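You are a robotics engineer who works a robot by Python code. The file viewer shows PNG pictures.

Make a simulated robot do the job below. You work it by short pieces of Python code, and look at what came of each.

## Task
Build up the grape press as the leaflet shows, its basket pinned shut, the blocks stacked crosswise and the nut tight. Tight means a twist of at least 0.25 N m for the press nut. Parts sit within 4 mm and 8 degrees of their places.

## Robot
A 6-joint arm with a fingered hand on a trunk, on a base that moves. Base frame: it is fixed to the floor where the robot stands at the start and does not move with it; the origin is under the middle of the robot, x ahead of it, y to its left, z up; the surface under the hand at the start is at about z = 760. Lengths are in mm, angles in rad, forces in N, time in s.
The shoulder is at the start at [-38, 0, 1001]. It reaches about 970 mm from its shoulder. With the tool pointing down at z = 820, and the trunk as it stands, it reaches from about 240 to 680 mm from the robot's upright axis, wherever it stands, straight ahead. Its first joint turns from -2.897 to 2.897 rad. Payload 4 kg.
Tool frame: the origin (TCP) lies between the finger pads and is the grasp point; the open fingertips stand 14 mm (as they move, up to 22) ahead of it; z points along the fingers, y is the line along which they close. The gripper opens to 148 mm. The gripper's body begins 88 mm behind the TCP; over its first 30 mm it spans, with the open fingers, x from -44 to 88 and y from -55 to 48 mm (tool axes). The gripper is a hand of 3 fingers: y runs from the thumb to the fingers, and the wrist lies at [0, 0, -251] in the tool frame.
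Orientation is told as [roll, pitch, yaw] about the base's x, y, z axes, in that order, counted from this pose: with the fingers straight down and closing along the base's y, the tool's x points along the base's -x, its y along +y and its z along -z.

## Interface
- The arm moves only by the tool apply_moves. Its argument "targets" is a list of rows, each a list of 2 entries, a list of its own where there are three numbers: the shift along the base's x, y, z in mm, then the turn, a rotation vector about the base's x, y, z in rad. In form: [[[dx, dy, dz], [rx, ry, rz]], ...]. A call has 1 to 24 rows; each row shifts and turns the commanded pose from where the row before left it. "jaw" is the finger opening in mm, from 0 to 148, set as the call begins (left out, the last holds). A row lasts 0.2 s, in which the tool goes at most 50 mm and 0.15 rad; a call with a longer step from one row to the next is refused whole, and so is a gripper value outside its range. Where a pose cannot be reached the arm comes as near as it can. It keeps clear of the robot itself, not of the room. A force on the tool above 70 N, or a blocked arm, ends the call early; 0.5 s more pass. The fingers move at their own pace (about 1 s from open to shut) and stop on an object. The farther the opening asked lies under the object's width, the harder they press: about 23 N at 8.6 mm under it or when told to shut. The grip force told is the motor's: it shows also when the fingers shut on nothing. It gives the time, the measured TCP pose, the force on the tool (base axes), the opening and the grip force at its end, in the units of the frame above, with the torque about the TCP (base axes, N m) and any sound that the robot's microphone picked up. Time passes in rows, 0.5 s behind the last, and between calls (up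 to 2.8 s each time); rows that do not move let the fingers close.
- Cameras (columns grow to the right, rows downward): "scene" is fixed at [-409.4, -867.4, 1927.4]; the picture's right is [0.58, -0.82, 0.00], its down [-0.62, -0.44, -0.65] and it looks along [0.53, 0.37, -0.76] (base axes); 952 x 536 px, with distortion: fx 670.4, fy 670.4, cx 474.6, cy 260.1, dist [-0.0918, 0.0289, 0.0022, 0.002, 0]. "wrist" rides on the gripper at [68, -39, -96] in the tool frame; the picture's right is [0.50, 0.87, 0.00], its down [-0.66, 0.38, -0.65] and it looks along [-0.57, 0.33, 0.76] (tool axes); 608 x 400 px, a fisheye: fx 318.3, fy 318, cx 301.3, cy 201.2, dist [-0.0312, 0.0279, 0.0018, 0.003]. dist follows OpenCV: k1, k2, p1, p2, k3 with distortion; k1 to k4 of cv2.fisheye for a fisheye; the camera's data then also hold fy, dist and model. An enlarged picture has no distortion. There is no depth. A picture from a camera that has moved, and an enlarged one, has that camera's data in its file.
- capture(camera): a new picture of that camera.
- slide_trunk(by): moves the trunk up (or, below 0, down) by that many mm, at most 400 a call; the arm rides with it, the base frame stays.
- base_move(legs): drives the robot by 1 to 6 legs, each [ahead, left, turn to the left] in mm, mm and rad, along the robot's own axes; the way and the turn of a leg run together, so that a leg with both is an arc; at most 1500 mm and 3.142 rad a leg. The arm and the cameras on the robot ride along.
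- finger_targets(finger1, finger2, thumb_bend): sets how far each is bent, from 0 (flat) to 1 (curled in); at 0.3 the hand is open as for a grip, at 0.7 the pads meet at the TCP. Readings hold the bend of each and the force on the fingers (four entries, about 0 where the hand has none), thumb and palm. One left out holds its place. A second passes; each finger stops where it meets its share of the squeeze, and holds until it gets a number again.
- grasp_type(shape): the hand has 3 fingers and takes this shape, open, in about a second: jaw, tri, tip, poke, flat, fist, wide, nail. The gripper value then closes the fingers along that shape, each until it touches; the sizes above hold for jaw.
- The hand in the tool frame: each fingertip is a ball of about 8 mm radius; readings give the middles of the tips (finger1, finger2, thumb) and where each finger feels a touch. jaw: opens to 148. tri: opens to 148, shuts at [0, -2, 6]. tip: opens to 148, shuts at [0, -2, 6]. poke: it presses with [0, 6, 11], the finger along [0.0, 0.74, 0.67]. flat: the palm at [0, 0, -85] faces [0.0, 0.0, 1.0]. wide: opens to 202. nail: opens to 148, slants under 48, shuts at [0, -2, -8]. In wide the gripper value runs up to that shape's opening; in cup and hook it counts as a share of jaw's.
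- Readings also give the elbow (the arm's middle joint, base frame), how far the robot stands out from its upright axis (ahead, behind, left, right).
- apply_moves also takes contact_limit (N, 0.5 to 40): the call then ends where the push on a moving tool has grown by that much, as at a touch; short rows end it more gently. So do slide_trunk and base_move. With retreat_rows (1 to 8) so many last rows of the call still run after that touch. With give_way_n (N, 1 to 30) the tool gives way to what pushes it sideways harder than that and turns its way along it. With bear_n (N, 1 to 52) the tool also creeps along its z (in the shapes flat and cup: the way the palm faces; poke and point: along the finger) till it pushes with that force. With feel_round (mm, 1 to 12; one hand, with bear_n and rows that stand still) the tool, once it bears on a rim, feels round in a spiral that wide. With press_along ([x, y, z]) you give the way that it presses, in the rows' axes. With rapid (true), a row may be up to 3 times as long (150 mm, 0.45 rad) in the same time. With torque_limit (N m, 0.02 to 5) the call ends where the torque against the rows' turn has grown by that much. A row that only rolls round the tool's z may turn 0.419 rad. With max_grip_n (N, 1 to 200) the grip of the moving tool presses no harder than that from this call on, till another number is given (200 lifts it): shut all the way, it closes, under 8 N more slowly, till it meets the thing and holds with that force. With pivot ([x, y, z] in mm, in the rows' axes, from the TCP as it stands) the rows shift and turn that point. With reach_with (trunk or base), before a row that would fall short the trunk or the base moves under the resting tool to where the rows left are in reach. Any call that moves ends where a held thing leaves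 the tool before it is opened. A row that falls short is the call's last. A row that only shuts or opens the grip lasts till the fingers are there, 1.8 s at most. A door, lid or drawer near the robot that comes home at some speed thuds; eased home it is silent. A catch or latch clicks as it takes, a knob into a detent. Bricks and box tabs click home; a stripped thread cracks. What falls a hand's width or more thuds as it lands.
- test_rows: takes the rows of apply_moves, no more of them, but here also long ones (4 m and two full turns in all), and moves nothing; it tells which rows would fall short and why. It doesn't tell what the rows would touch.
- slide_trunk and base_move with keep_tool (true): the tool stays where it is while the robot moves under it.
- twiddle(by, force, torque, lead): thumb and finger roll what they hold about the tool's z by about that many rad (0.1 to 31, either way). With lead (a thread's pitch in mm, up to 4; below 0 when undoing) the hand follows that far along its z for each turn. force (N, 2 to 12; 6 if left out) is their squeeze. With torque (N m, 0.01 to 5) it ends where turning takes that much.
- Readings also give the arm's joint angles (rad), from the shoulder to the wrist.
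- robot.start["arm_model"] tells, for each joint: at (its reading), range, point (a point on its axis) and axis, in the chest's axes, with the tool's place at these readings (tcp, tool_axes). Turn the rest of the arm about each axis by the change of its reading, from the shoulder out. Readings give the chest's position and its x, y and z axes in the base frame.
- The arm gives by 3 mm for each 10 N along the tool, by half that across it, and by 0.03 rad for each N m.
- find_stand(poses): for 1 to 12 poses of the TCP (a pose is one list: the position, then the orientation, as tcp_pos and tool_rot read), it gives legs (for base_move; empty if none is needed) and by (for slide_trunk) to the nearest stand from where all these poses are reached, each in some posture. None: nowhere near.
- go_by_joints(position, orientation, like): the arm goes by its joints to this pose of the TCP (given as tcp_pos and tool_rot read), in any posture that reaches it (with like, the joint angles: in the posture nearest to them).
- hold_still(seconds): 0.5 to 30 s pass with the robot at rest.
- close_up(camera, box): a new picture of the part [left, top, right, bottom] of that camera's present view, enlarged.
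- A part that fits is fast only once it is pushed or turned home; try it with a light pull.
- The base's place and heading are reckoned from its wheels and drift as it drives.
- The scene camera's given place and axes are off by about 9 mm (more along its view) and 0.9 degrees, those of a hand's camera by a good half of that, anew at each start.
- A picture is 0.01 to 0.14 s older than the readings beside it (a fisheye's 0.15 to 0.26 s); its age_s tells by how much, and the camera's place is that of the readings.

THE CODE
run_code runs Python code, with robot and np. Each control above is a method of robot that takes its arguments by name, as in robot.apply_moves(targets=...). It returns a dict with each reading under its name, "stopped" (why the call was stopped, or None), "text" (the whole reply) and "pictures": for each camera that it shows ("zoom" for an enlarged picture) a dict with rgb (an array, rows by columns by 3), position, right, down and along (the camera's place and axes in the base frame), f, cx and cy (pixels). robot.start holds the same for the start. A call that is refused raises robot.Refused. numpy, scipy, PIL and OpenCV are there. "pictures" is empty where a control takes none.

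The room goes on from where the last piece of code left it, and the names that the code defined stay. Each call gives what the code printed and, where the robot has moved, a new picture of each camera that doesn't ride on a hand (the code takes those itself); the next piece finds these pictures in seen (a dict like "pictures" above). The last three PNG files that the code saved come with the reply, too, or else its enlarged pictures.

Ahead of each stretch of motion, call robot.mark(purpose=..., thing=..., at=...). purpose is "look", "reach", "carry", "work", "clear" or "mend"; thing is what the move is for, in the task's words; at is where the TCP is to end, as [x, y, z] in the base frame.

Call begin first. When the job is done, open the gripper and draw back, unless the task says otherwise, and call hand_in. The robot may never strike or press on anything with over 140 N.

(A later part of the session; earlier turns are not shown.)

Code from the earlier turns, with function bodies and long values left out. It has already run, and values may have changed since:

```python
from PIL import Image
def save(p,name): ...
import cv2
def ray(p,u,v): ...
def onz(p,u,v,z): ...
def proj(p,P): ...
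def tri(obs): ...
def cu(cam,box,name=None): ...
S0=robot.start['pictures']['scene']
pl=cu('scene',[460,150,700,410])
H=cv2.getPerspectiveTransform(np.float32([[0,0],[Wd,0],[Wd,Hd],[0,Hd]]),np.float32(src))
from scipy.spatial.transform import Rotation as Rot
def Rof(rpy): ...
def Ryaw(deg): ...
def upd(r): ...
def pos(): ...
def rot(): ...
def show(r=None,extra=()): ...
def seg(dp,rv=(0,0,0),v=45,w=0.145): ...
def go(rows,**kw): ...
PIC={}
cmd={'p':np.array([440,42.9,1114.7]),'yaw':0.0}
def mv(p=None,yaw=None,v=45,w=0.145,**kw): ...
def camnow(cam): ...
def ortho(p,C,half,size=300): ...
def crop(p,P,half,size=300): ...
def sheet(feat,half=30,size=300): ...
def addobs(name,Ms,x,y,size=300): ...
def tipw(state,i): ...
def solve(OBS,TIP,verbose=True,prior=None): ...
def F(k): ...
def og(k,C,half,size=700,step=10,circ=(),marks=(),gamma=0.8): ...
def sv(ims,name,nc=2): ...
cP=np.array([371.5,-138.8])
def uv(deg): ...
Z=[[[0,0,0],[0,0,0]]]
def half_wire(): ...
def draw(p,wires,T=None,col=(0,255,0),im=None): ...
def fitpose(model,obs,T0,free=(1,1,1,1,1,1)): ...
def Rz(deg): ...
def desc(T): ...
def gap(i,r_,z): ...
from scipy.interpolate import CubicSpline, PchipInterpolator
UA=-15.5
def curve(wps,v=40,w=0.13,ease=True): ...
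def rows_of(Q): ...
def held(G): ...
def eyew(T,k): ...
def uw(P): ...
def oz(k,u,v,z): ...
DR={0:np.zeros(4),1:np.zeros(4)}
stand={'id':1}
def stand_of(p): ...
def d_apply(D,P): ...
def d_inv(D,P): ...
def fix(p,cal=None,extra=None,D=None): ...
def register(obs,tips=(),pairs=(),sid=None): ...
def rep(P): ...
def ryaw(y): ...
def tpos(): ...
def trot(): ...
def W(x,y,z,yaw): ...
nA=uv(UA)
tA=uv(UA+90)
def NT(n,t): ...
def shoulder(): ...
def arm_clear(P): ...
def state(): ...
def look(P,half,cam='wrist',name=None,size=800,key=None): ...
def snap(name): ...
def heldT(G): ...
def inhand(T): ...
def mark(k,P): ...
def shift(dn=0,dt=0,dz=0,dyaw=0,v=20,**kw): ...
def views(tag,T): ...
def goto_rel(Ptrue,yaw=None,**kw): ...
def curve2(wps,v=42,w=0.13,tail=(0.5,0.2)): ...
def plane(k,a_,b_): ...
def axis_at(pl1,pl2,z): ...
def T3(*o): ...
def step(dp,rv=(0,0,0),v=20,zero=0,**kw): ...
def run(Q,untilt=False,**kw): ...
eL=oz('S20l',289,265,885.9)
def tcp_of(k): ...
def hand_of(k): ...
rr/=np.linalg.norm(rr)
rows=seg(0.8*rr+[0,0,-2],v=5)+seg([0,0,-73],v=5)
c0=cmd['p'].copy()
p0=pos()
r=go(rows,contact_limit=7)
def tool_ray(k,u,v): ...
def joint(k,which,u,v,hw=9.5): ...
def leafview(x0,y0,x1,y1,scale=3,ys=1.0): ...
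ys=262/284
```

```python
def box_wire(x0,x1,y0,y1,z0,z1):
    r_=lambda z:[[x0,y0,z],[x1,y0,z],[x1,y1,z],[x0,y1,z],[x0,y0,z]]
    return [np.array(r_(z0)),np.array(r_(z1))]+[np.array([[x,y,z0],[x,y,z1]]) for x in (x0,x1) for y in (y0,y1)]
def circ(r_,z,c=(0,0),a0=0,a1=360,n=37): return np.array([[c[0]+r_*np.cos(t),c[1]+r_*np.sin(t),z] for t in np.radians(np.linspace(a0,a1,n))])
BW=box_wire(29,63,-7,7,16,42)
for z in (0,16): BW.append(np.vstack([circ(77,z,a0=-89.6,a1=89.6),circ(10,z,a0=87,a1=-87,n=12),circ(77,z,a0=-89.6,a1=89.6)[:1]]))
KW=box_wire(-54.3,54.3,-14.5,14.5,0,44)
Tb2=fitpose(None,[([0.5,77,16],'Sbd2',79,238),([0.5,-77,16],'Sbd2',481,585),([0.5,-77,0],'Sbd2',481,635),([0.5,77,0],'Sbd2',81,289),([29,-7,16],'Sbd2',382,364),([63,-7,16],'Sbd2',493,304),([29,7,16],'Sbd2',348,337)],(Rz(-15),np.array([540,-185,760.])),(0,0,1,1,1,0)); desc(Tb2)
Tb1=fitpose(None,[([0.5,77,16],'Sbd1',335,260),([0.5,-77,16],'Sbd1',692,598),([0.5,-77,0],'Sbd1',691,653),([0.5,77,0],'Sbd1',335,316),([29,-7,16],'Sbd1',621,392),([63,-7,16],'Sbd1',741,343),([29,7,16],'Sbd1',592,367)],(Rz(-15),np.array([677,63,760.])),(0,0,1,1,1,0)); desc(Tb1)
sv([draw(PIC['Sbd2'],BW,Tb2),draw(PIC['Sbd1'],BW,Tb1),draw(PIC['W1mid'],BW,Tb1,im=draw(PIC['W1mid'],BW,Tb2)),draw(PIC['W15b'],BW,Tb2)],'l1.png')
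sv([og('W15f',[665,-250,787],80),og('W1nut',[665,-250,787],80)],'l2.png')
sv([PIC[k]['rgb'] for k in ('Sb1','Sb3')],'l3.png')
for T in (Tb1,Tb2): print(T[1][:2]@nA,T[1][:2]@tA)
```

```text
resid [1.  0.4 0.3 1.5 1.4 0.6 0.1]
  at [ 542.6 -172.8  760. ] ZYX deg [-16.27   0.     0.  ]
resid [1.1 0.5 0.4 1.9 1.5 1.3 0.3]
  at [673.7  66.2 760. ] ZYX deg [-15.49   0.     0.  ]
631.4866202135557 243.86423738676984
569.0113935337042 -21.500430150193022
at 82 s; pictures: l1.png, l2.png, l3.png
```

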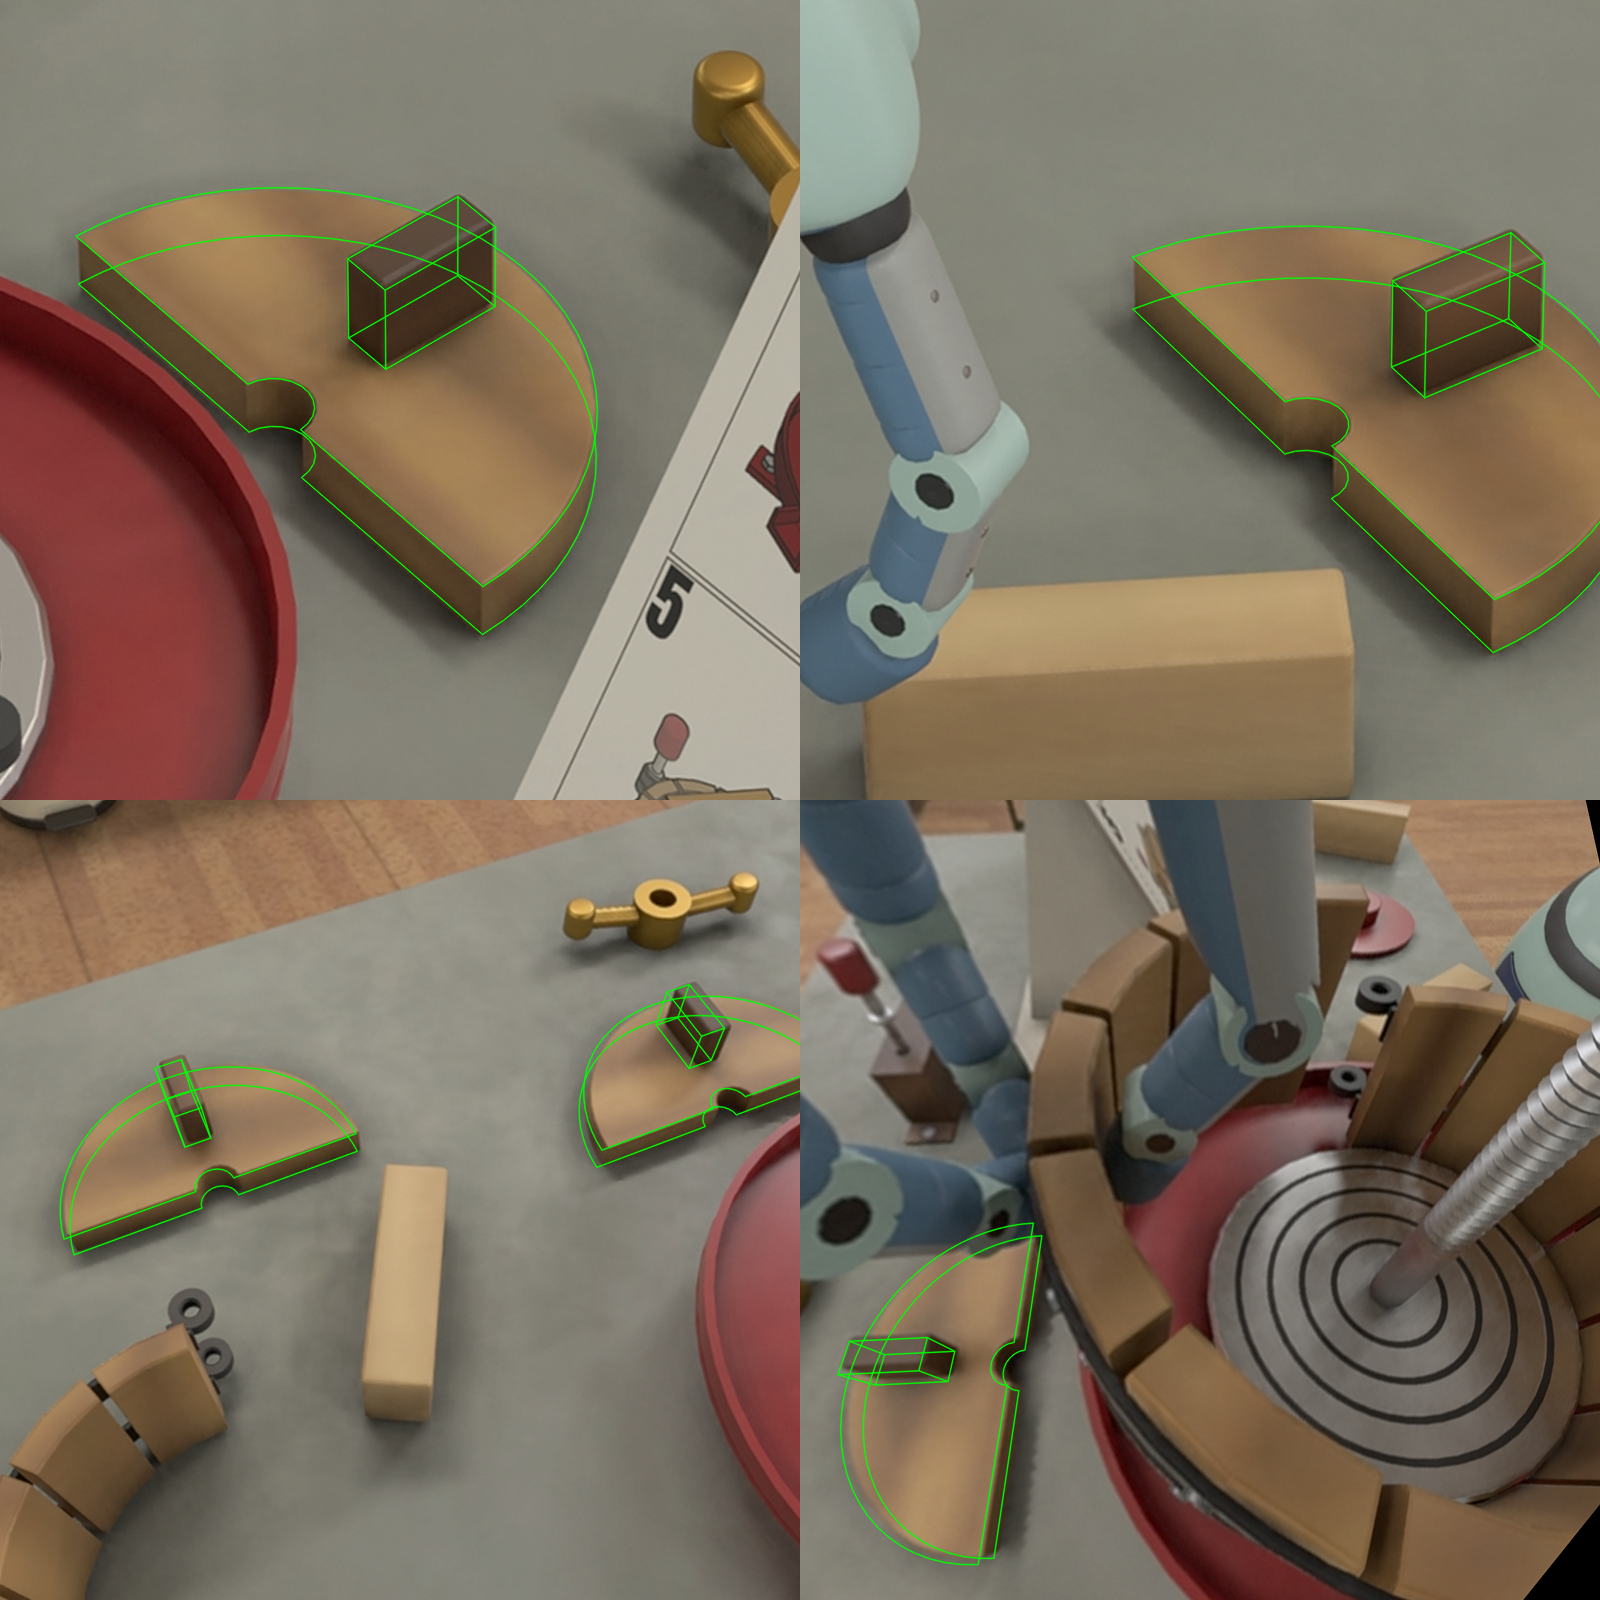

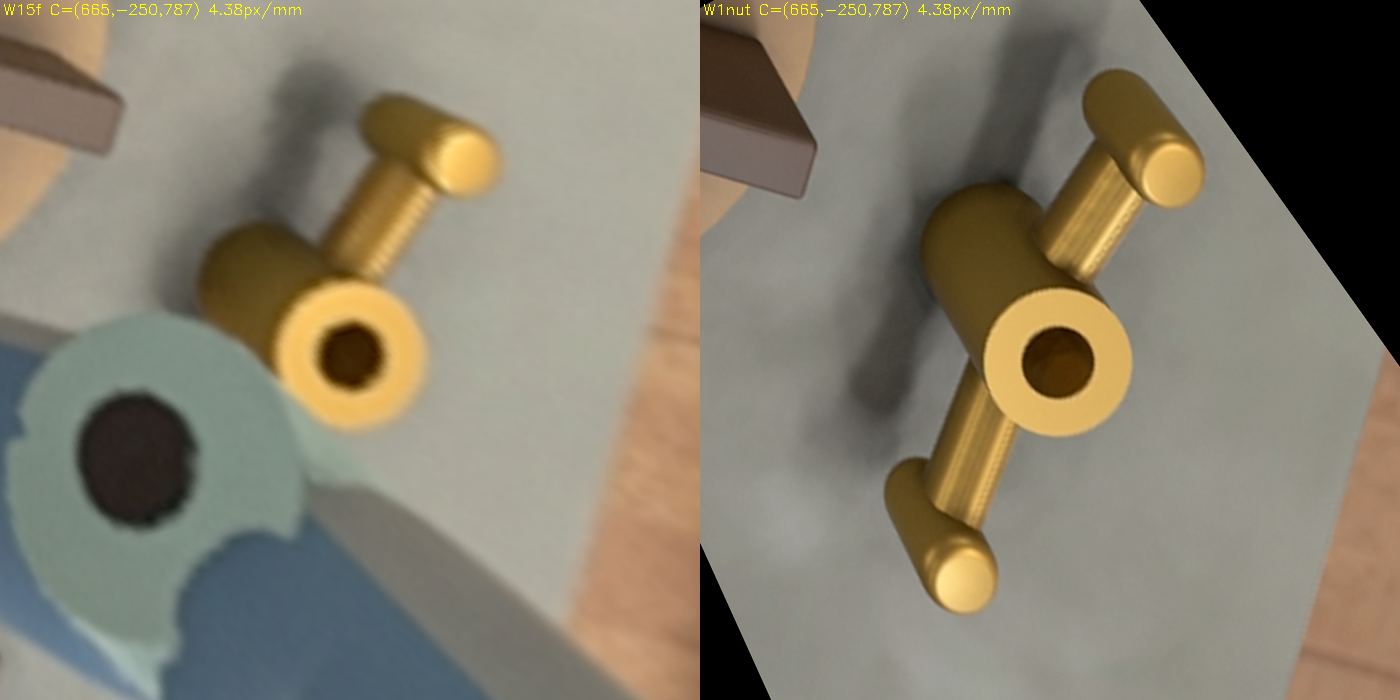

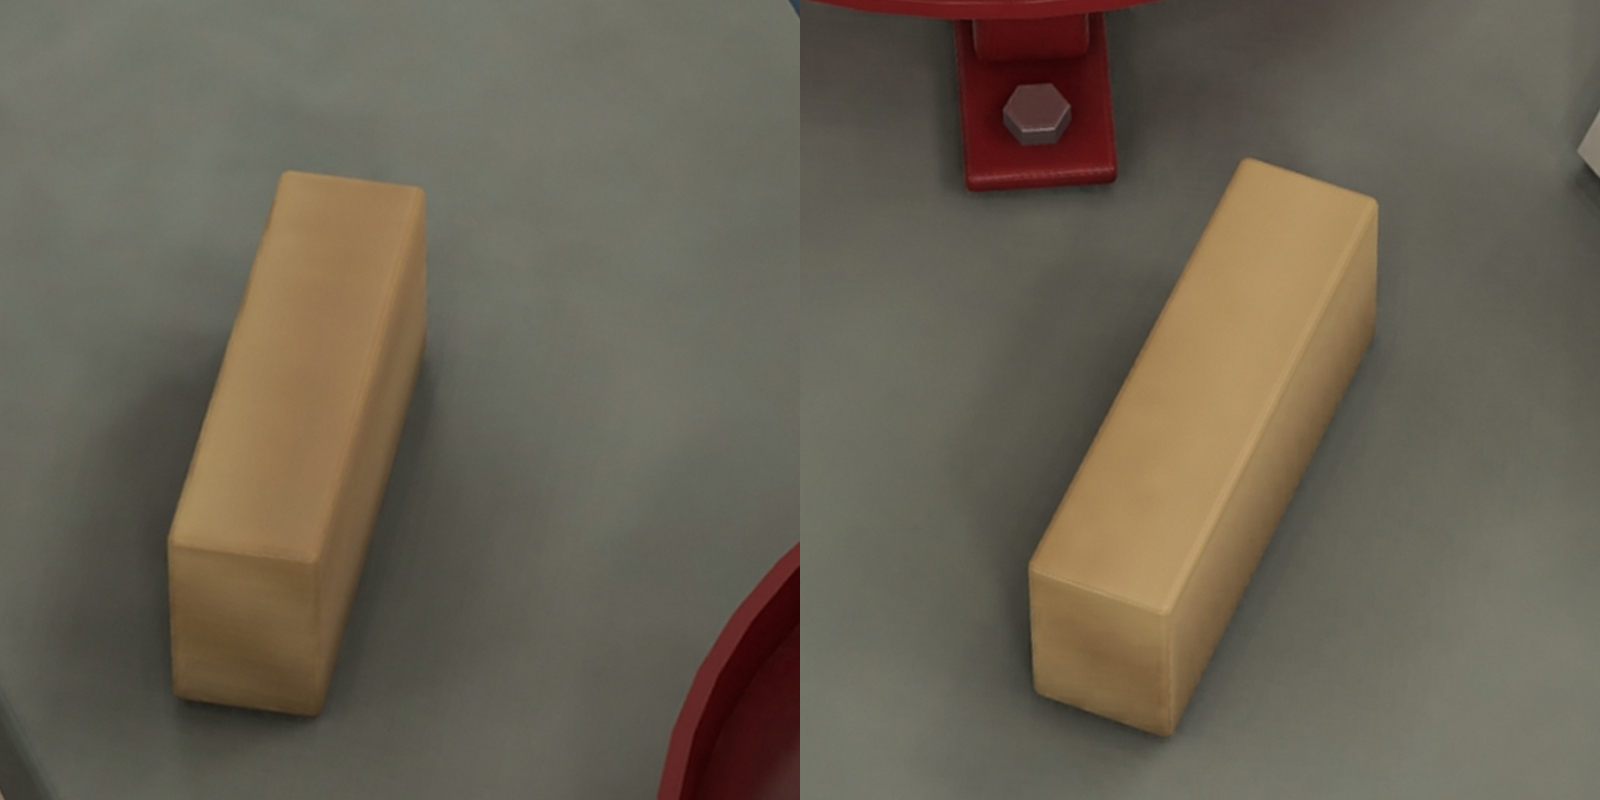

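```python
cmd['lean']=0.0
def Rh(yaw,lean): return Ryaw(yaw)@Rot.from_euler('x',-lean,degrees=True).as_matrix()
def path(wps,v=44,w=0.14,tail=(0.5,0.2),head=(0.5,),rest=True):
    """wps: [x,y,z,yaw,lean] in reckoned coordinates"""
    W_=np.array([[*cmd['p'],cmd['yaw'],cmd['lean']]]+[list(q) for q in wps],float)
    cost=lambda D: np.maximum(np.linalg.norm(D[:,:3],axis=1)/v,np.radians(np.linalg.norm(D[:,3:],axis=1))/w)
    s=np.r_[0,np.cumsum(cost(np.diff(W_,axis=0))+1e-9)]
    f=PchipInterpolator(s,W_); d=f(np.linspace(0,s[-1],800)); c=np.r_[0,np.cumsum(cost(np.diff(d,axis=0))+1e-12)]
    n=int(max(0,np.ceil(c[-1]-sum(head)-sum(tail)))); k=np.r_[head,np.ones(n),tail]
    t=np.r_[0,np.cumsum(k)]/k.sum()*c[-1]
    Q=np.stack([np.interp(t,c,d[:,i]) for i in range(5)],1)
    return np.vstack([Q,Q[-1:]]) if rest else Q
def rows5(Q): return [[(Q[i+1,:3]-Q[i,:3]).tolist(),Rot.from_matrix(Rh(*Q[i+1,3:])@Rh(*Q[i,3:]).T).as_rotvec().tolist()] for i in range(len(Q)-1)]
def run5(Q,**kw):
    r=go(rows5(Q),**kw)
    if r['stopped']:
        d=np.stack([np.interp(np.linspace(0,len(Q)-1,400),np.arange(len(Q)),Q[:,i]) for i in range(5)],1)
        q=d[np.argmin(np.linalg.norm(d[:,:3]-pos(),axis=1))]
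    else: q=Q[-1]
    cmd['p']=q[:3].copy(); cmd['yaw']=q[3]; cmd['lean']=q[4]
    return r
def W5(P,yaw,lean=0): return [*rep(P),ryaw(yaw),lean]
def here(): return d_apply(DR[stand['id']],cmd['p'])
def test(Q): 
    t=robot.test_rows(targets=rows5(Q[np.unique(np.linspace(0,len(Q)-1,min(len(Q),25)).round().astype(int))]))['text']; print(t.split('\nfingertips')[0])
LEAN=10.; PN=41.
def board_grasp(T):
    y=Rot.from_matrix(T[0]).as_euler('ZYX',degrees=True)[0]+90
    return T[0]@[PN,0,32]+T[1]-Rh(y,LEAN)@[0,6.6,6],y
g2,y2=board_grasp(Tb2); print(g2,y2)
robot.mark(purpose='clear',thing='second pin',at=[*(cmd['p']+[0,0,50]).round(1)])
r=step([0,0,1.5],jaw=48,zero=2); show(r,['fingertips','bend'])
h=here()
Q=path([W5([h[0],h[1],962],-105),W5([*NT(450,75),985],-65,2),W5([*NT(560,40),950],5,7),W5([*NT(612,-10),885],55,LEAN),W5(g2+[0,0,42],y2,LEAN)])
test(Q); print(len(Q))
robot.mark(purpose='reach',thing='first press board',at=[*rep(g2).round(1)])
r=run5(Q); show(r,['fingertips','bend','joint angles'])
snap('W33f'); look(Tb2[0]@[35,0,25]+Tb2[1],80,key='W33')
Image.fromarray(draw(PIC['W33'],BW,Tb2)).save('l1.png'); Image.fromarray(draw(PIC['W33f'],BW,Tb2)).save('w.png')
```

```text
[ 589.16869866 -186.37942568  796.76276855] 73.73042364782826
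t 83.1 stop None pos [397.2, -36.4, 921.2] rot deg [  -0.3    0.2 -105.1] F [-0.8, -0.9, 0.7] M [0.0, 0.01, -0.03] gap 47.5 gf 0.2
   fingertips [[27.7, 16.7, 5.8], [-28.5, 16.5, 5.8], [-0.3, -31.9, 5.9]]
   bend [0.57, 0.57, 0.57]
   > mean force: [0.02, -0.06, 0.7]
   > joints allow a turn about the tool's z of: [1.92, -4.014]
every row is in reach
28
t 89.5 stop None pos [586.6, -187.4, 837.6] rot deg [10.2  0.1 74.1] F [-0.4, -0.3, -0.1] M [0.0, 0.0, 0.02] gap 47.7 gf 0.1
   fingertips [[27.7, 16.7, 5.8], [-27.0, 15.9, 6.1], [-0.3, -31.9, 5.9]]
   bend [0.57, 0.57, 0.57]
   joint angles [-0.515, 0.834, 0.0, 0.918, -0.01, 1.372, -2.611]
   > joints allow a turn about the tool's z of: [5.585, -0.349]
at 89 s; pictures: scene, l1.png, w.png
```

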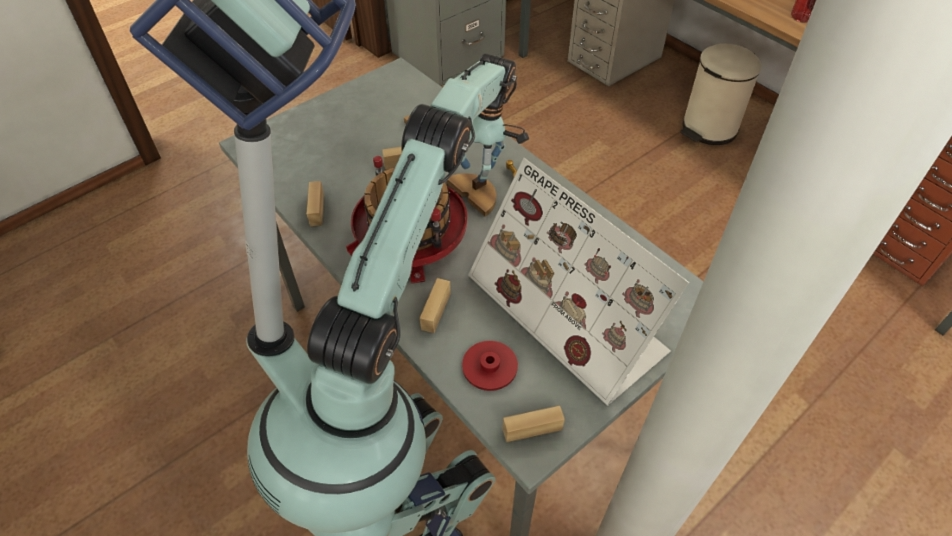

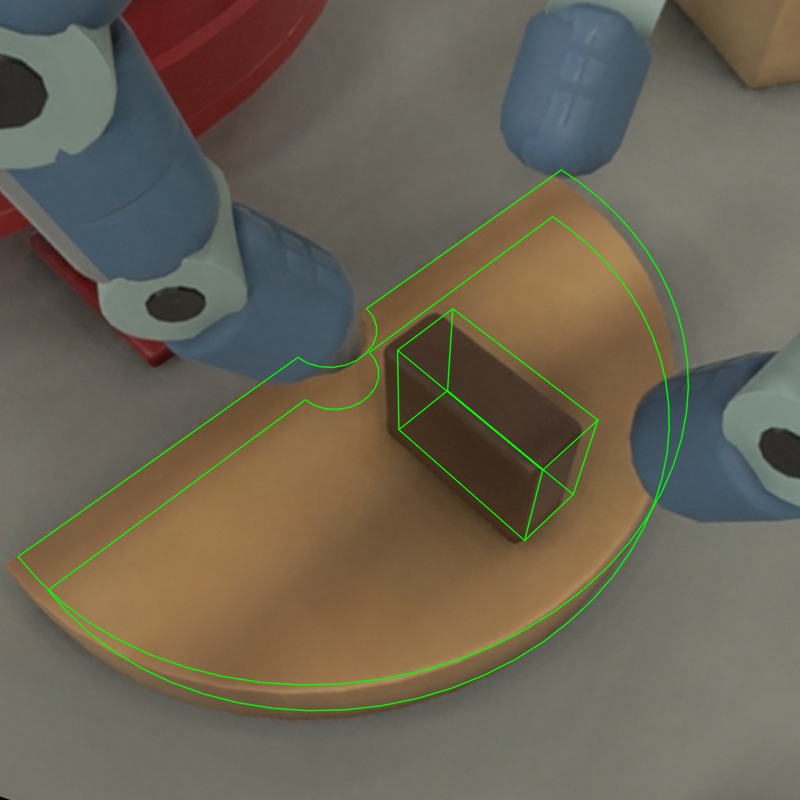

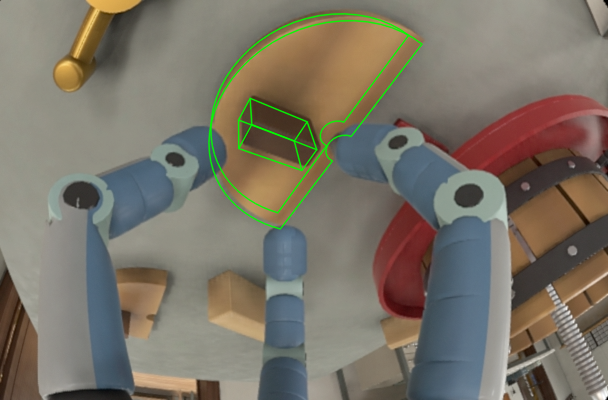

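```python
T=fitpose(None,[([0.5,-77,16],'W33',6,566),([0.5,77,16],'W33',550,177),([29,-7,42],'W33',384,351),([29,7,42],'W33',437,310),([63,7,42],'W33',586,426),([63,-7,42],'W33',530,477),([63,-7,16],'W33',514,545),([29,-7,16],'W33',387,432)],Tb2,(0,0,1,1,1,1)); desc(T)
g,y=board_grasp(T); Rt,Pt=hand_of('W33'); print(g-Pt,y,np.degrees(Rot.from_matrix(Rh(y,LEAN)@Rt.T).as_rotvec()))
d=Rz(-DR[1][3])@(g-Pt); dyaw=np.degrees(Rot.from_matrix(Rh(y,LEAN)@Rt.T).as_rotvec())[2]
Q=path([[*(cmd['p']+[d[0],d[1],-18]),cmd['yaw']+dyaw,LEAN],[*(cmd['p']+d),cmd['yaw']+dyaw,LEAN]],v=20,rest=False)
r=run5(Q); show(r,['fingertips'])
r=upd(robot.finger_targets(finger1=0.75,finger2=0.75,thumb_bend=0.36)); show(r,['fingertips','bend','finger forces'])
snap('W34f'); look(T[0]@[35,0,25]+T[1],80,key='W34')
Image.fromarray(draw(PIC['W34'],BW,T)).save('l1.png'); Image.fromarray(draw(PIC['W34f'],BW,T)).save('w.png'); Tb2=T
```

```text
resid [0.4 1.1 0.8 0.8 0.3 0.3 0.2 0.5]
  at [ 541.  -174.8  759.4] ZYX deg [-15.9   0.    0. ]
[ -2.71690201  -1.70019988 -41.37310371] 74.09907776575326 [ 0.06758525 -0.20907388  0.52059301]
t 90.6 stop None pos [585.7, -189.6, 796.0] rot deg [10.1  0.1 74.6] F [0.0, -1.0, 1.8] M [-0.06, -0.03, -0.01] gap 47.7 gf 0.1
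   fingertips [[27.7, 16.7, 5.8], [-27.0, 15.9, 6.1], [-0.3, -31.9, 5.9]]
   > touch: [-, -, [0.2, -31.3, 12.3]]
   > joints allow a turn about the tool's z of: [5.585, -0.349]
t 91.8 stop None pos [585.3, -189.3, 795.6] rot deg [10.3  0.1 74.8] F [-0.8, 0.1, -0.2] M [0.01, -0.01, -0.01] gap 59.6 gf 2.8
   fingertips [[14.3, 6.9, 4.1], [-12.7, 6.3, 4.1], [0.4, -66.6, 5.8]]
   bend [0.66, 0.68, 0.4]
   finger forces [2.6, 2.6, 0.0, 0.0, 0.0, 0.0]
   > mean force: [0.05, 0.06, 0.3]
   > touch: [[8.0, 6.6, 5.2], [-5.4, 6.0, 3.5], -]
at 92 s; pictures: scene, l1.png, w.png
```

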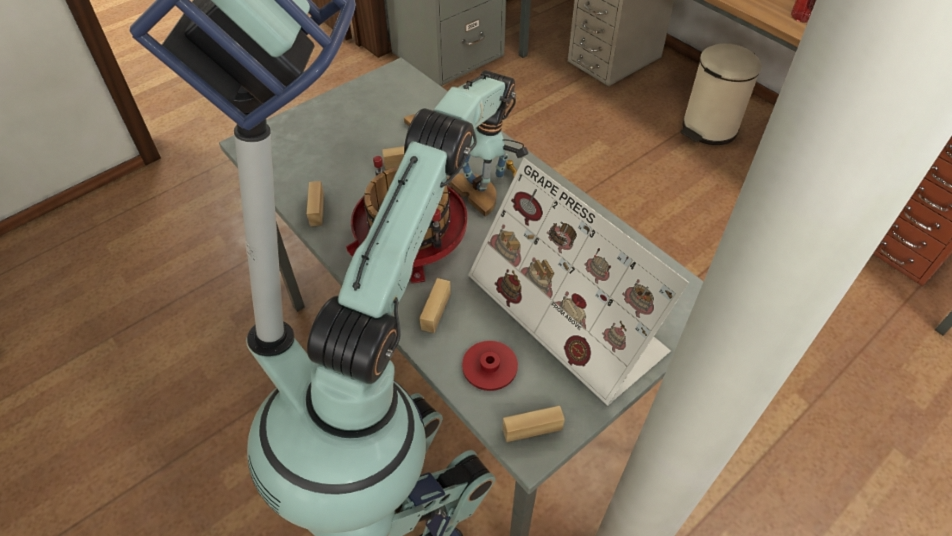

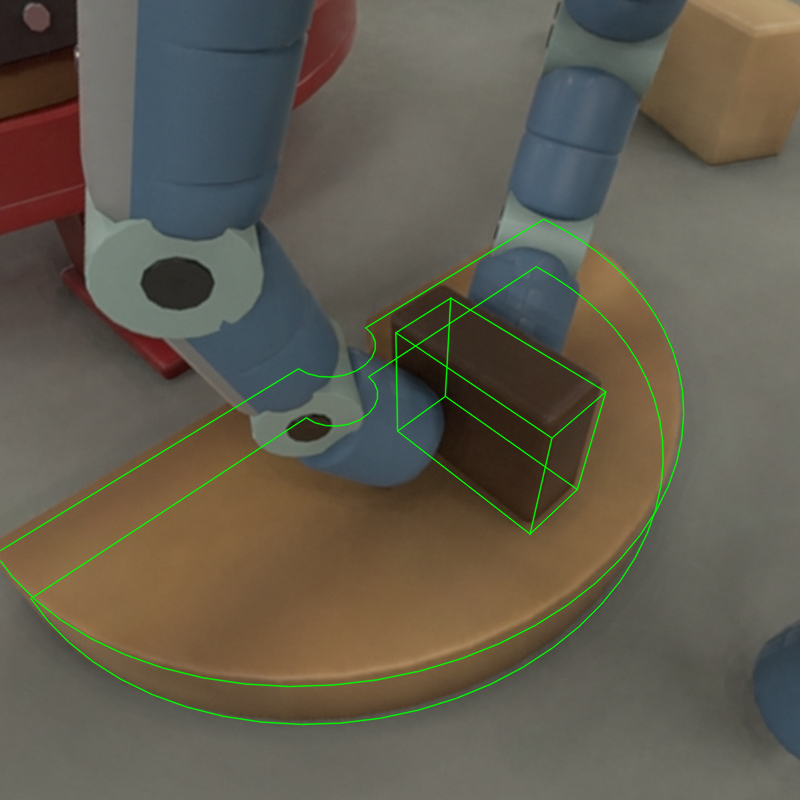

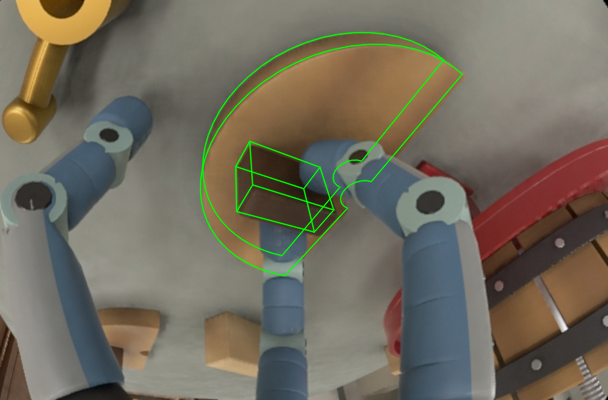

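```python
r=upd(robot.hold_still(seconds=0.7)); show(r,['fingertips','bend','finger forces'])
snap('W35f'); look(T[0]@[35,0,25]+T[1],80,key='W35')
Image.fromarray(draw(PIC['W35'],BW,T)).save('l1.png')
```

```text
t 92.5 stop None pos [585.3, -189.2, 796.0] rot deg [10.3  0.1 74.8] F [-0.5, 0.4, 1.6] M [0.01, 0.04, 0.03] gap 68.0 gf 3.7
   fingertips [[14.3, 6.9, 4.1], [-11.9, 4.7, 5.0], [0.6, -75.9, 5.9]]
   bend [0.66, 0.68, 0.37]
   finger forces [3.9, 4.1, 0.0, 0.0, 0.0, 0.1]
   > mean force: [-0.51, 0.44, 0.77]
   > touch: [[8.1, 5.9, 4.9], [-5.2, 5.2, 4.3], -]
at 92 s; pictures: scene, l1.png
```

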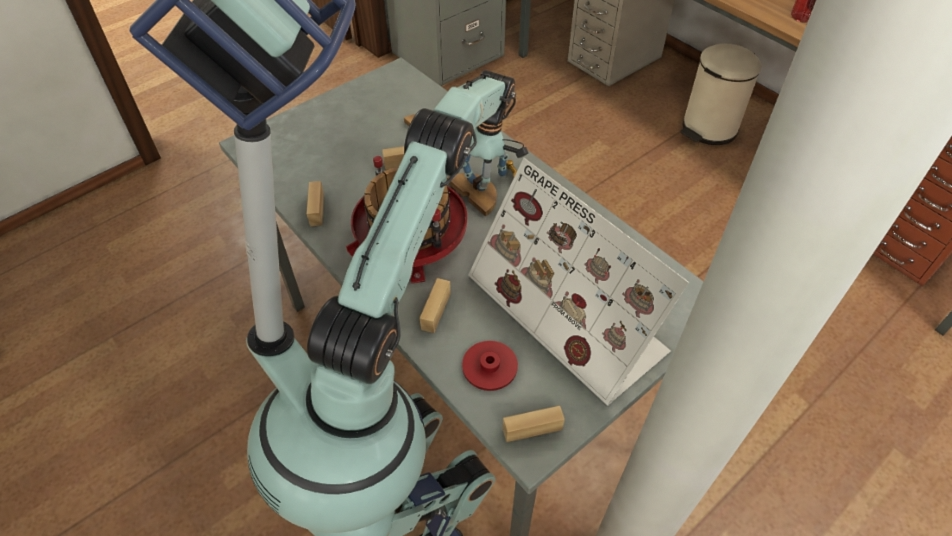

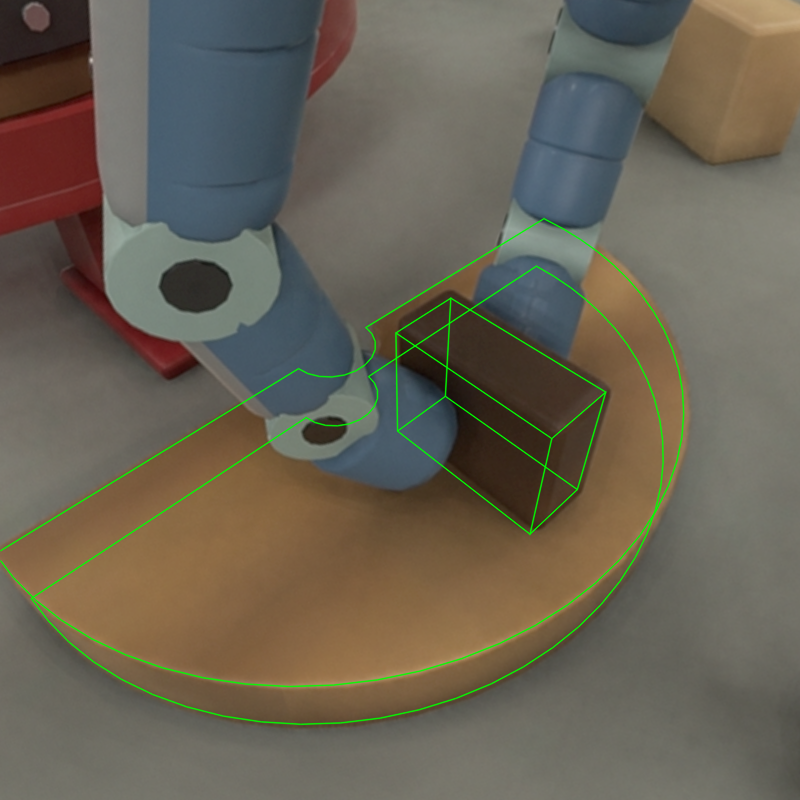

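```python
r=go(Z,max_grip_n=200); show(r,['fingertips','bend','finger forces'])
r=upd(robot.finger_targets(finger1=0.85,finger2=0.85)); show(r,['fingertips','bend','finger forces'])
look(T[0]@[35,0,25]+T[1],80,key='W36')
Image.fromarray(draw(PIC['W36'],BW,T)).save('l1.png')
```

```text
t 92.7 stop None pos [585.3, -189.2, 796.0] rot deg [10.3  0.1 74.8] F [-1.0, 0.5, 0.9] M [0.02, -0.01, -0.02] gap 67.2 gf 3.9
   fingertips [[14.3, 6.9, 4.1], [-11.9, 4.7, 5.0], [0.6, -75.9, 5.9]]
   bend [0.66, 0.68, 0.37]
   finger forces [3.9, 4.1, 0.0, 0.1, 0.0, 0.1]
   > mean force: [-0.4, 0.5, 2.1]
   > touch: [[7.5, 6.3, 5.5], [-6.1, 4.7, 5.1], -]
   > joints allow a turn about the tool's z of: [5.585, -0.349]
t 93.6 stop None pos [585.5, -189.4, 795.6] rot deg [10.3  0.1 74.8] F [1.0, -0.8, 0.1] M [-0.02, -0.02, -0.01] gap 62.1 gf 8.8
   fingertips [[13.6, 3.3, 3.8], [-10.8, 1.2, 3.8], [-0.5, -73.2, 6.1]]
   bend [0.68, 0.7, 0.38]
   finger forces [8.5, 8.6, 0.1, 0.0, 0.0, 0.0]
   > mean force: [-0.07, 0.18, 0.17]
   > touch: [[8.3, 2.7, 4.2], [-5.7, 1.4, 4.0], -]
at 94 s; pictures: scene, l1.png
```

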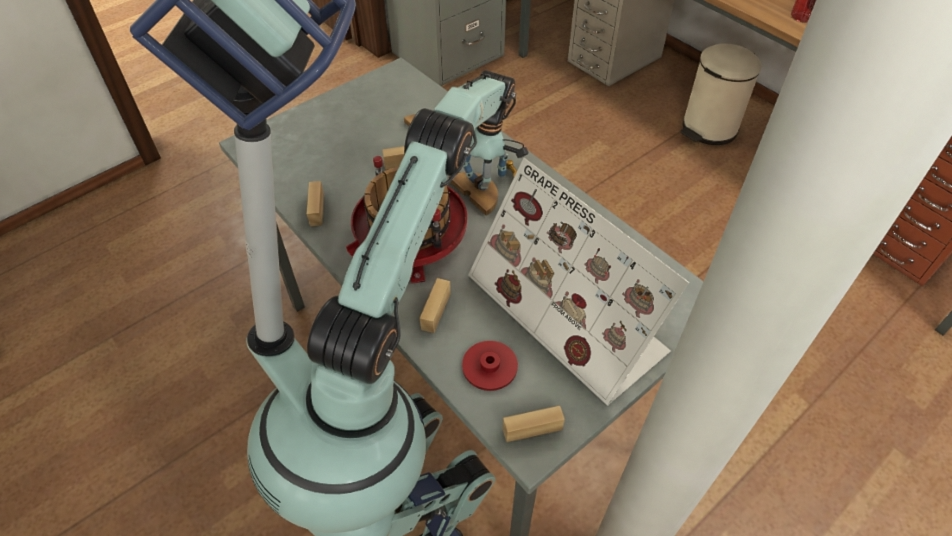

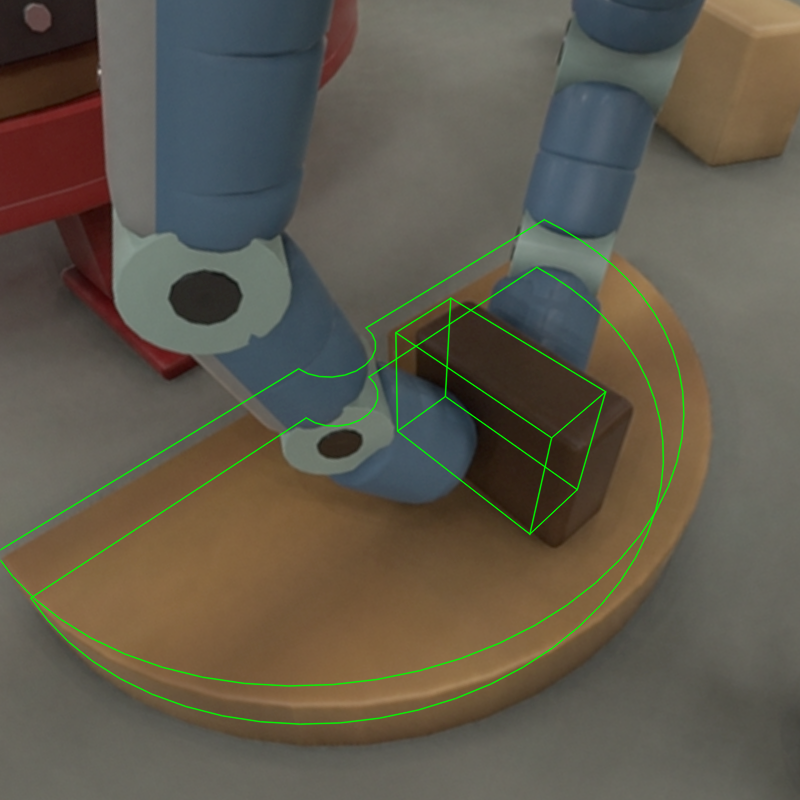

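```python
T=fitpose(None,[([0.5,-77,16],'W36',2,562),([29,-7,42],'W36',415,340),([29,7,42],'W36',470,299),([63,7,42],'W36',635,405),([63,-7,42],'W36',580,452),([63,-7,16],'W36',555,549)],Tb2,(0,0,1,1,1,1)); desc(T)
def inh(k,T):
    Rt,Pt=hand_of(k); return Rt.T@T[0],Rt.T@(T[1]-Pt)
def outh(k,G):
    Rt,Pt=hand_of(k); return Rt@G[0],Rt@G[1]+Pt
G=inh('W36',T); print(G[1])
yb=Rot.from_matrix(T[0]).as_euler('ZYX',degrees=True)[0]; yh=cmd['yaw']+DR[1][3]+(UA-yb)
off=Rh(yh,LEAN)@G[1]; print(off,yh)
fin=np.array([*cP,816])-off
robot.mark(purpose='carry',thing='first press board',at=[*rep(fin).round(1)])
h=here()
Q=path([W5(h+[0,0,40],yh,LEAN),W5([*(h[:2]-15*nA),925],yh,LEAN),W5([*(fin[:2]+80*nA),958],yh,LEAN),W5([*(fin[:2]+14*nA),950],yh,LEAN)],v=36,head=(0.25,0.5))
BP=np.vstack(BW)
for q in Q:
    P=(BP@G[0].T+G[1])@Rh(q[3]+DR[1][3],q[4]).T+d_apply(DR[1],q[:3]); print(q.round(0),np.hypot(*(P[:,:2]-cP).T).min().round(0),P[:,2].min().round(0))
test(Q)
```

```text
resid [0.2 0.3 0.8 0.4 0.1 0.4]
  at [ 546.2 -176.3  761.4] ZYX deg [-16.59   0.     0.  ]
[-0.0350874  36.08759898 42.68205697]
[-41.54445766  10.90176201 -35.76707482] 75.34322193170155
[ 584. -190.  797.   75.   10.] 178.0 762.0
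[ 584. -190.  805.   75.   10.] 178.0 770.0
[ 584. -190.  822.   76.   10.] 178.0 787.0
[ 583. -189.  856.   76.   10.] 177.0 821.0
[ 579. -188.  890.   76.   10.] 173.0 855.0
[ 570. -186.  923.   76.   10.] 164.0 888.0
[ 544. -182.  943.   76.   10.] 137.0 908.0
[ 512. -178.  954.   76.   10.] 106.0 919.0
[ 479. -172.  957.   76.   10.] 72.0 922.0
[ 446. -163.  955.   76.   10.] 39.0 920.0
[ 430. -158.  951.   76.   10.] 23.0 916.0
[ 424. -157.  949.   76.   10.] 18.0 914.0
[ 424. -157.  949.   76.   10.] 18.0 914.0
every row is in reach
at 94 s; pictures: scene
```

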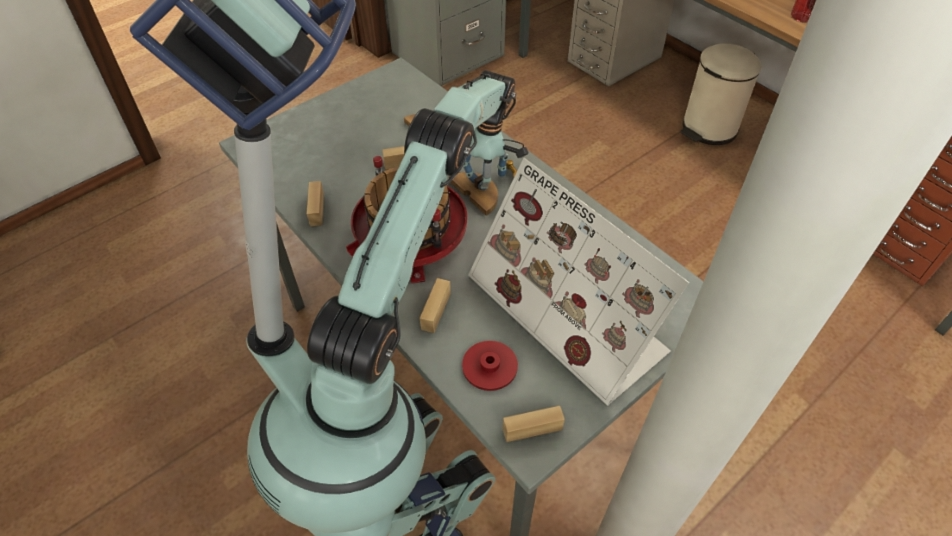

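```python
r=run5(Q); show(r,['fingertips','finger forces'])
snap('W37f'); T=outh('W37f',G); look(T[0]@[30,0,15]+T[1],100,key='W37'); look([*cP,900],125,cam='scene',key='S37')
RIM=[circ(80,899.2,cP,n=73),circ(91,899.2,cP,n=73),circ(8,930,cP),circ(8,900,cP),circ(5.5,970,cP)]
def both(k,wires,T): return draw(PIC[k],RIM,None,(255,255,0),draw(PIC[k],wires,T))
sv([both('W37',BW,T),both('S37',BW,T)],'l1.png'); Image.fromarray(both('W37f',BW,T)).save('w.png')
```

```text
t 96.4 stop None pos [425.0, -156.6, 948.6] rot deg [10.1  0.1 75.5] F [0.4, -1.7, -1.4] M [-0.01, 0.0, 0.01] gap 62.1 gf 9.3
   fingertips [[12.1, 3.0, 3.8], [-10.8, 1.2, 3.8], [-0.5, -73.2, 6.1]]
   finger forces [8.3, 8.3, 0.0, 0.0, 0.0, 0.0]
   > touch: [[8.0, 2.6, 3.9], [-6.3, 1.9, 4.0], -]
   > joints allow a turn about the tool's z of: [5.411, -0.524]
at 96 s; pictures: scene, l1.png, w.png
```

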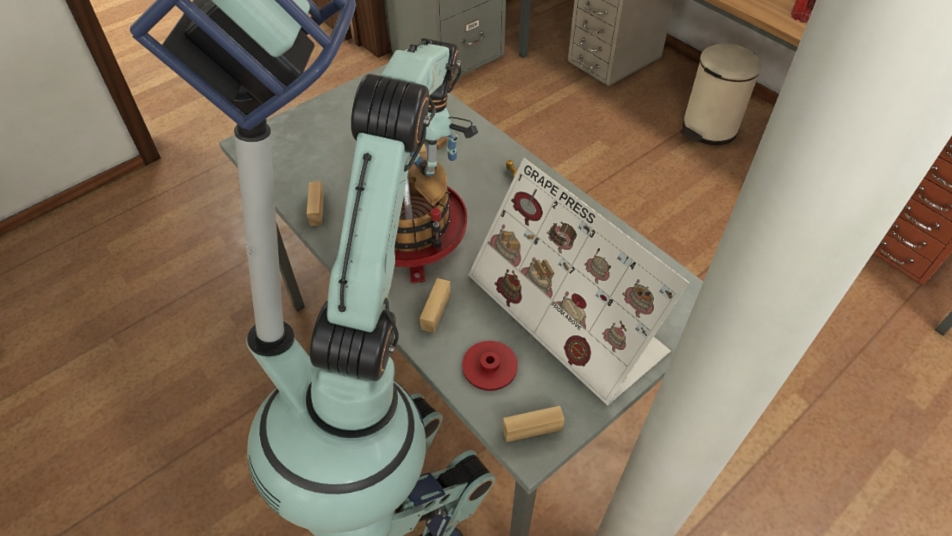

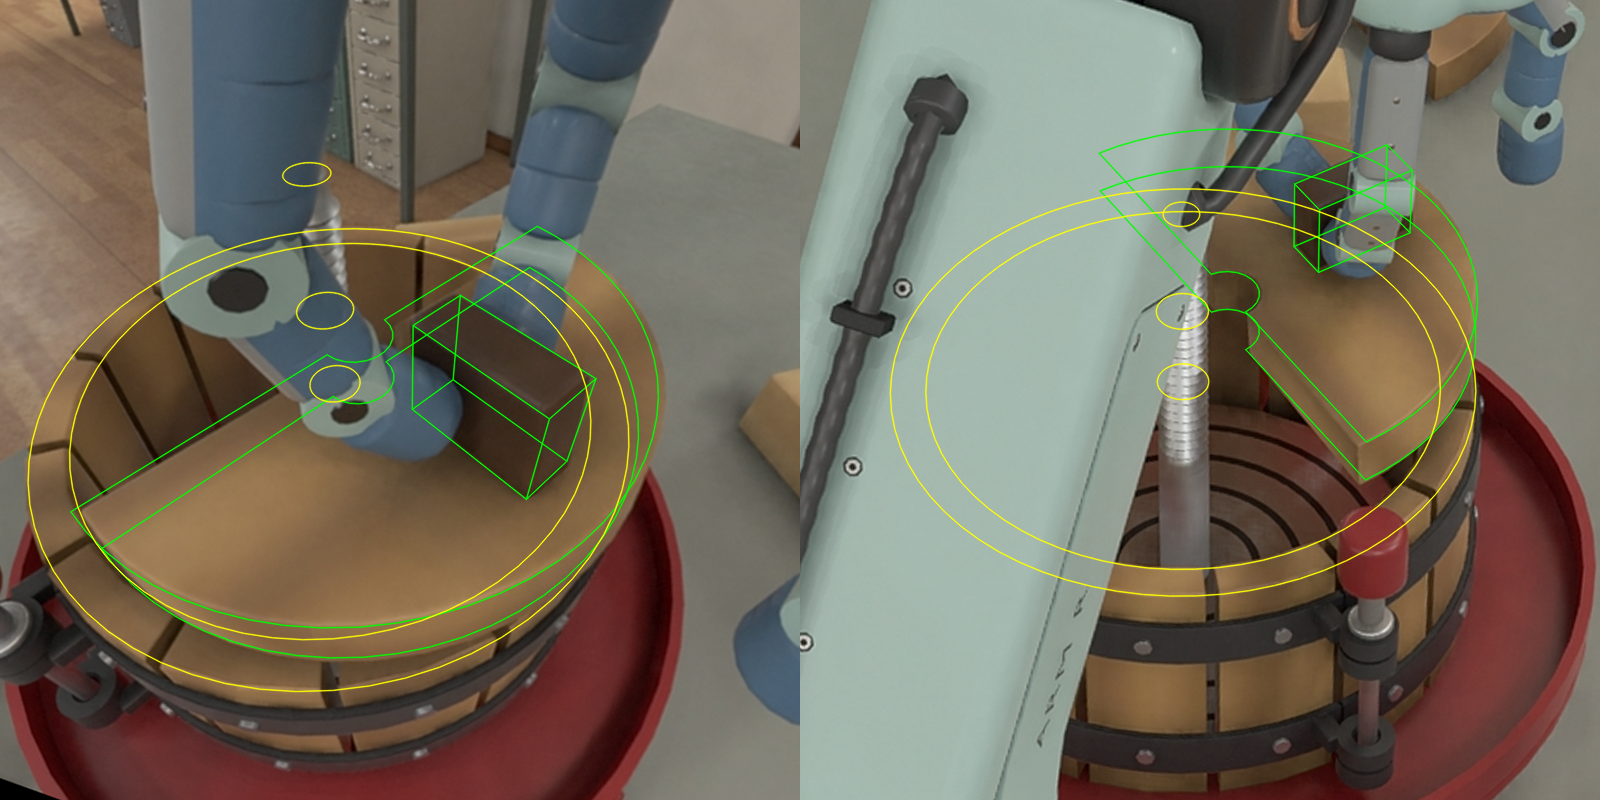

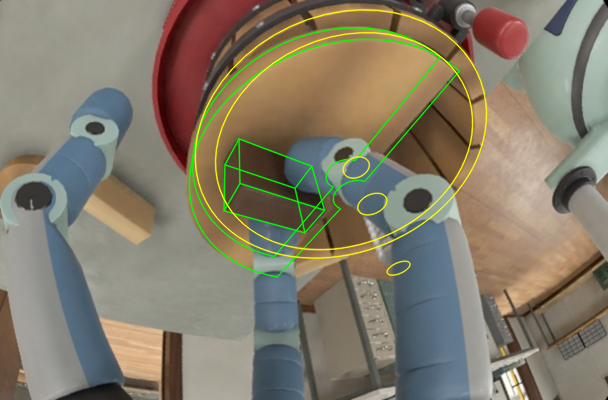

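```python
def rimpt(i,r_,yaw0=UA): return [*(cP+r_*uv(yaw0-0.3+90+i*180/7)),899.2]
# register this picture on the rim's gaps and the pins
register([(rimpt(5,80),'W37',97,357),(rimpt(6,80),'W37',70,449),(rimpt(6,91),'W37',31,453),(rimpt(7,91),'W37',38,560),(rimpt(8,91),'W37',155,666),(rimpt(9,91),'W37',330,692),(rimpt(10,91),'W37',503,630)][2:])
```

```text
drift [ 3.14  4.13 -0.32 -0.01] resid [1.4 2.1 1.3 0.4 0.8 0.2]
at 96 s; pictures: none, as the robot has not moved
```

```python
Dloc=DR[1].copy()
oS=[([0.5,-77,16],'S37',562,445),([0.5,-77,0],'S37',562,484),([0.5,-10,16],'S37',446,316),([29,7,42],'S37',495,184),([29,-7,42],'S37',519,209),([29,-7,16],'S37',517,272)]
oW=[([0.5,-77,16],'W37',78,512),([29,-7,42],'W37',411,323),([29,7,42],'W37',457,293),([63,7,42],'W37',591,380),([63,-7,42],'W37',547,416),([63,-7,16],'W37',527,498)]
for D in (Dloc,np.array([1.42,3.33,0.62,-0.526])):
    DR[1]=D
    for o_,fr in ((oW,(1,1,1,1,1,1)),(oS+oW,(1,1,1,1,1,1))):
        T2=fitpose(None,o_,T,fr); desc(T2); print(uw(T2[1]))
T2=fitpose(None,oS,T,(0,0,1,1,1,0)); desc(T2); print(uw(T2[1]))
```

```text
resid [0.1 0.4 0.3 0.7 0.4 0.3]
  at [ 386.3 -142.5  914.1] ZYX deg [-15.69  -0.47   1.64]
[15.25784356  0.34449609]
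resid [0.5 0.4 1.2 0.5 0.6 0.3 0.3 0.5 0.5 0.7 0.5 0.3]
  at [ 387.3 -143.1  913.5] ZYX deg [-16.33  -1.67   1.16]
[16.36461971  0.03563008]
resid [0.1 0.4 0.3 0.7 0.4 0.3]
  at [ 385.9 -143.2  915.1] ZYX deg [-16.2   -0.47   1.64]
[15.09252663 -0.37651293]
resid [0.4 0.3 1.2 0.4 0.6 0.3 0.3 0.5 0.5 0.8 0.4 0.2]
  at [ 386.5 -143.8  914.3] ZYX deg [-16.45  -1.44   0.93]
[15.82584852 -0.81394237]
resid [0.3 0.6 1.1 0.4 0.7 0.7]
  at [ 385.1 -144.8  915.2] ZYX deg [-16.41  -0.09  -0.01]
[14.7399187  -2.12808811]
at 96 s; pictures: none, as the robot has not moved
```

```python
def sh(dn=0,dt=0,dz=0): return Rz(-DR[stand['id']][3])@np.array([*NT(dn,dt),dz])
Q=path([[*(cmd['p']+sh(-15,1.0,-5)),cmd['yaw']+0.5,LEAN],[*(cmd['p']+sh(-15,1.0,-13)),cmd['yaw']+0.5,LEAN]],v=7,head=(1,),tail=(0.6,))
r=run5(Q,contact_limit=4); show(r)
T=(Rz(-15.8),np.array([*cP,901.5]))
snap('W38f'); look(T[0]@[30,-10,15]+T[1],90,key='W38'); look([*(cP+30*nA-20*tA),905],80,cam='scene',key='S38')
sv([PIC['W38']['rgb'],PIC['S38']['rgb'],draw(PIC['W38'],BW,T),draw(PIC['S38'],BW,T)],'l1.png')
```

```text
t 97.8 stop None pos [410.6, -150.5, 936.3] rot deg [10.1  0.1 76.2] F [0.5, 0.4, -1.6] M [0.02, -0.01, 0.02] gap 62.1 gf 8.1
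   > touch: [[7.7, 3.2, 4.2], [-5.7, 2.1, 4.0], -]
   > joints allow a turn about the tool's z of: [5.411, -0.524]
at 98 s; pictures: scene, l1.png
```

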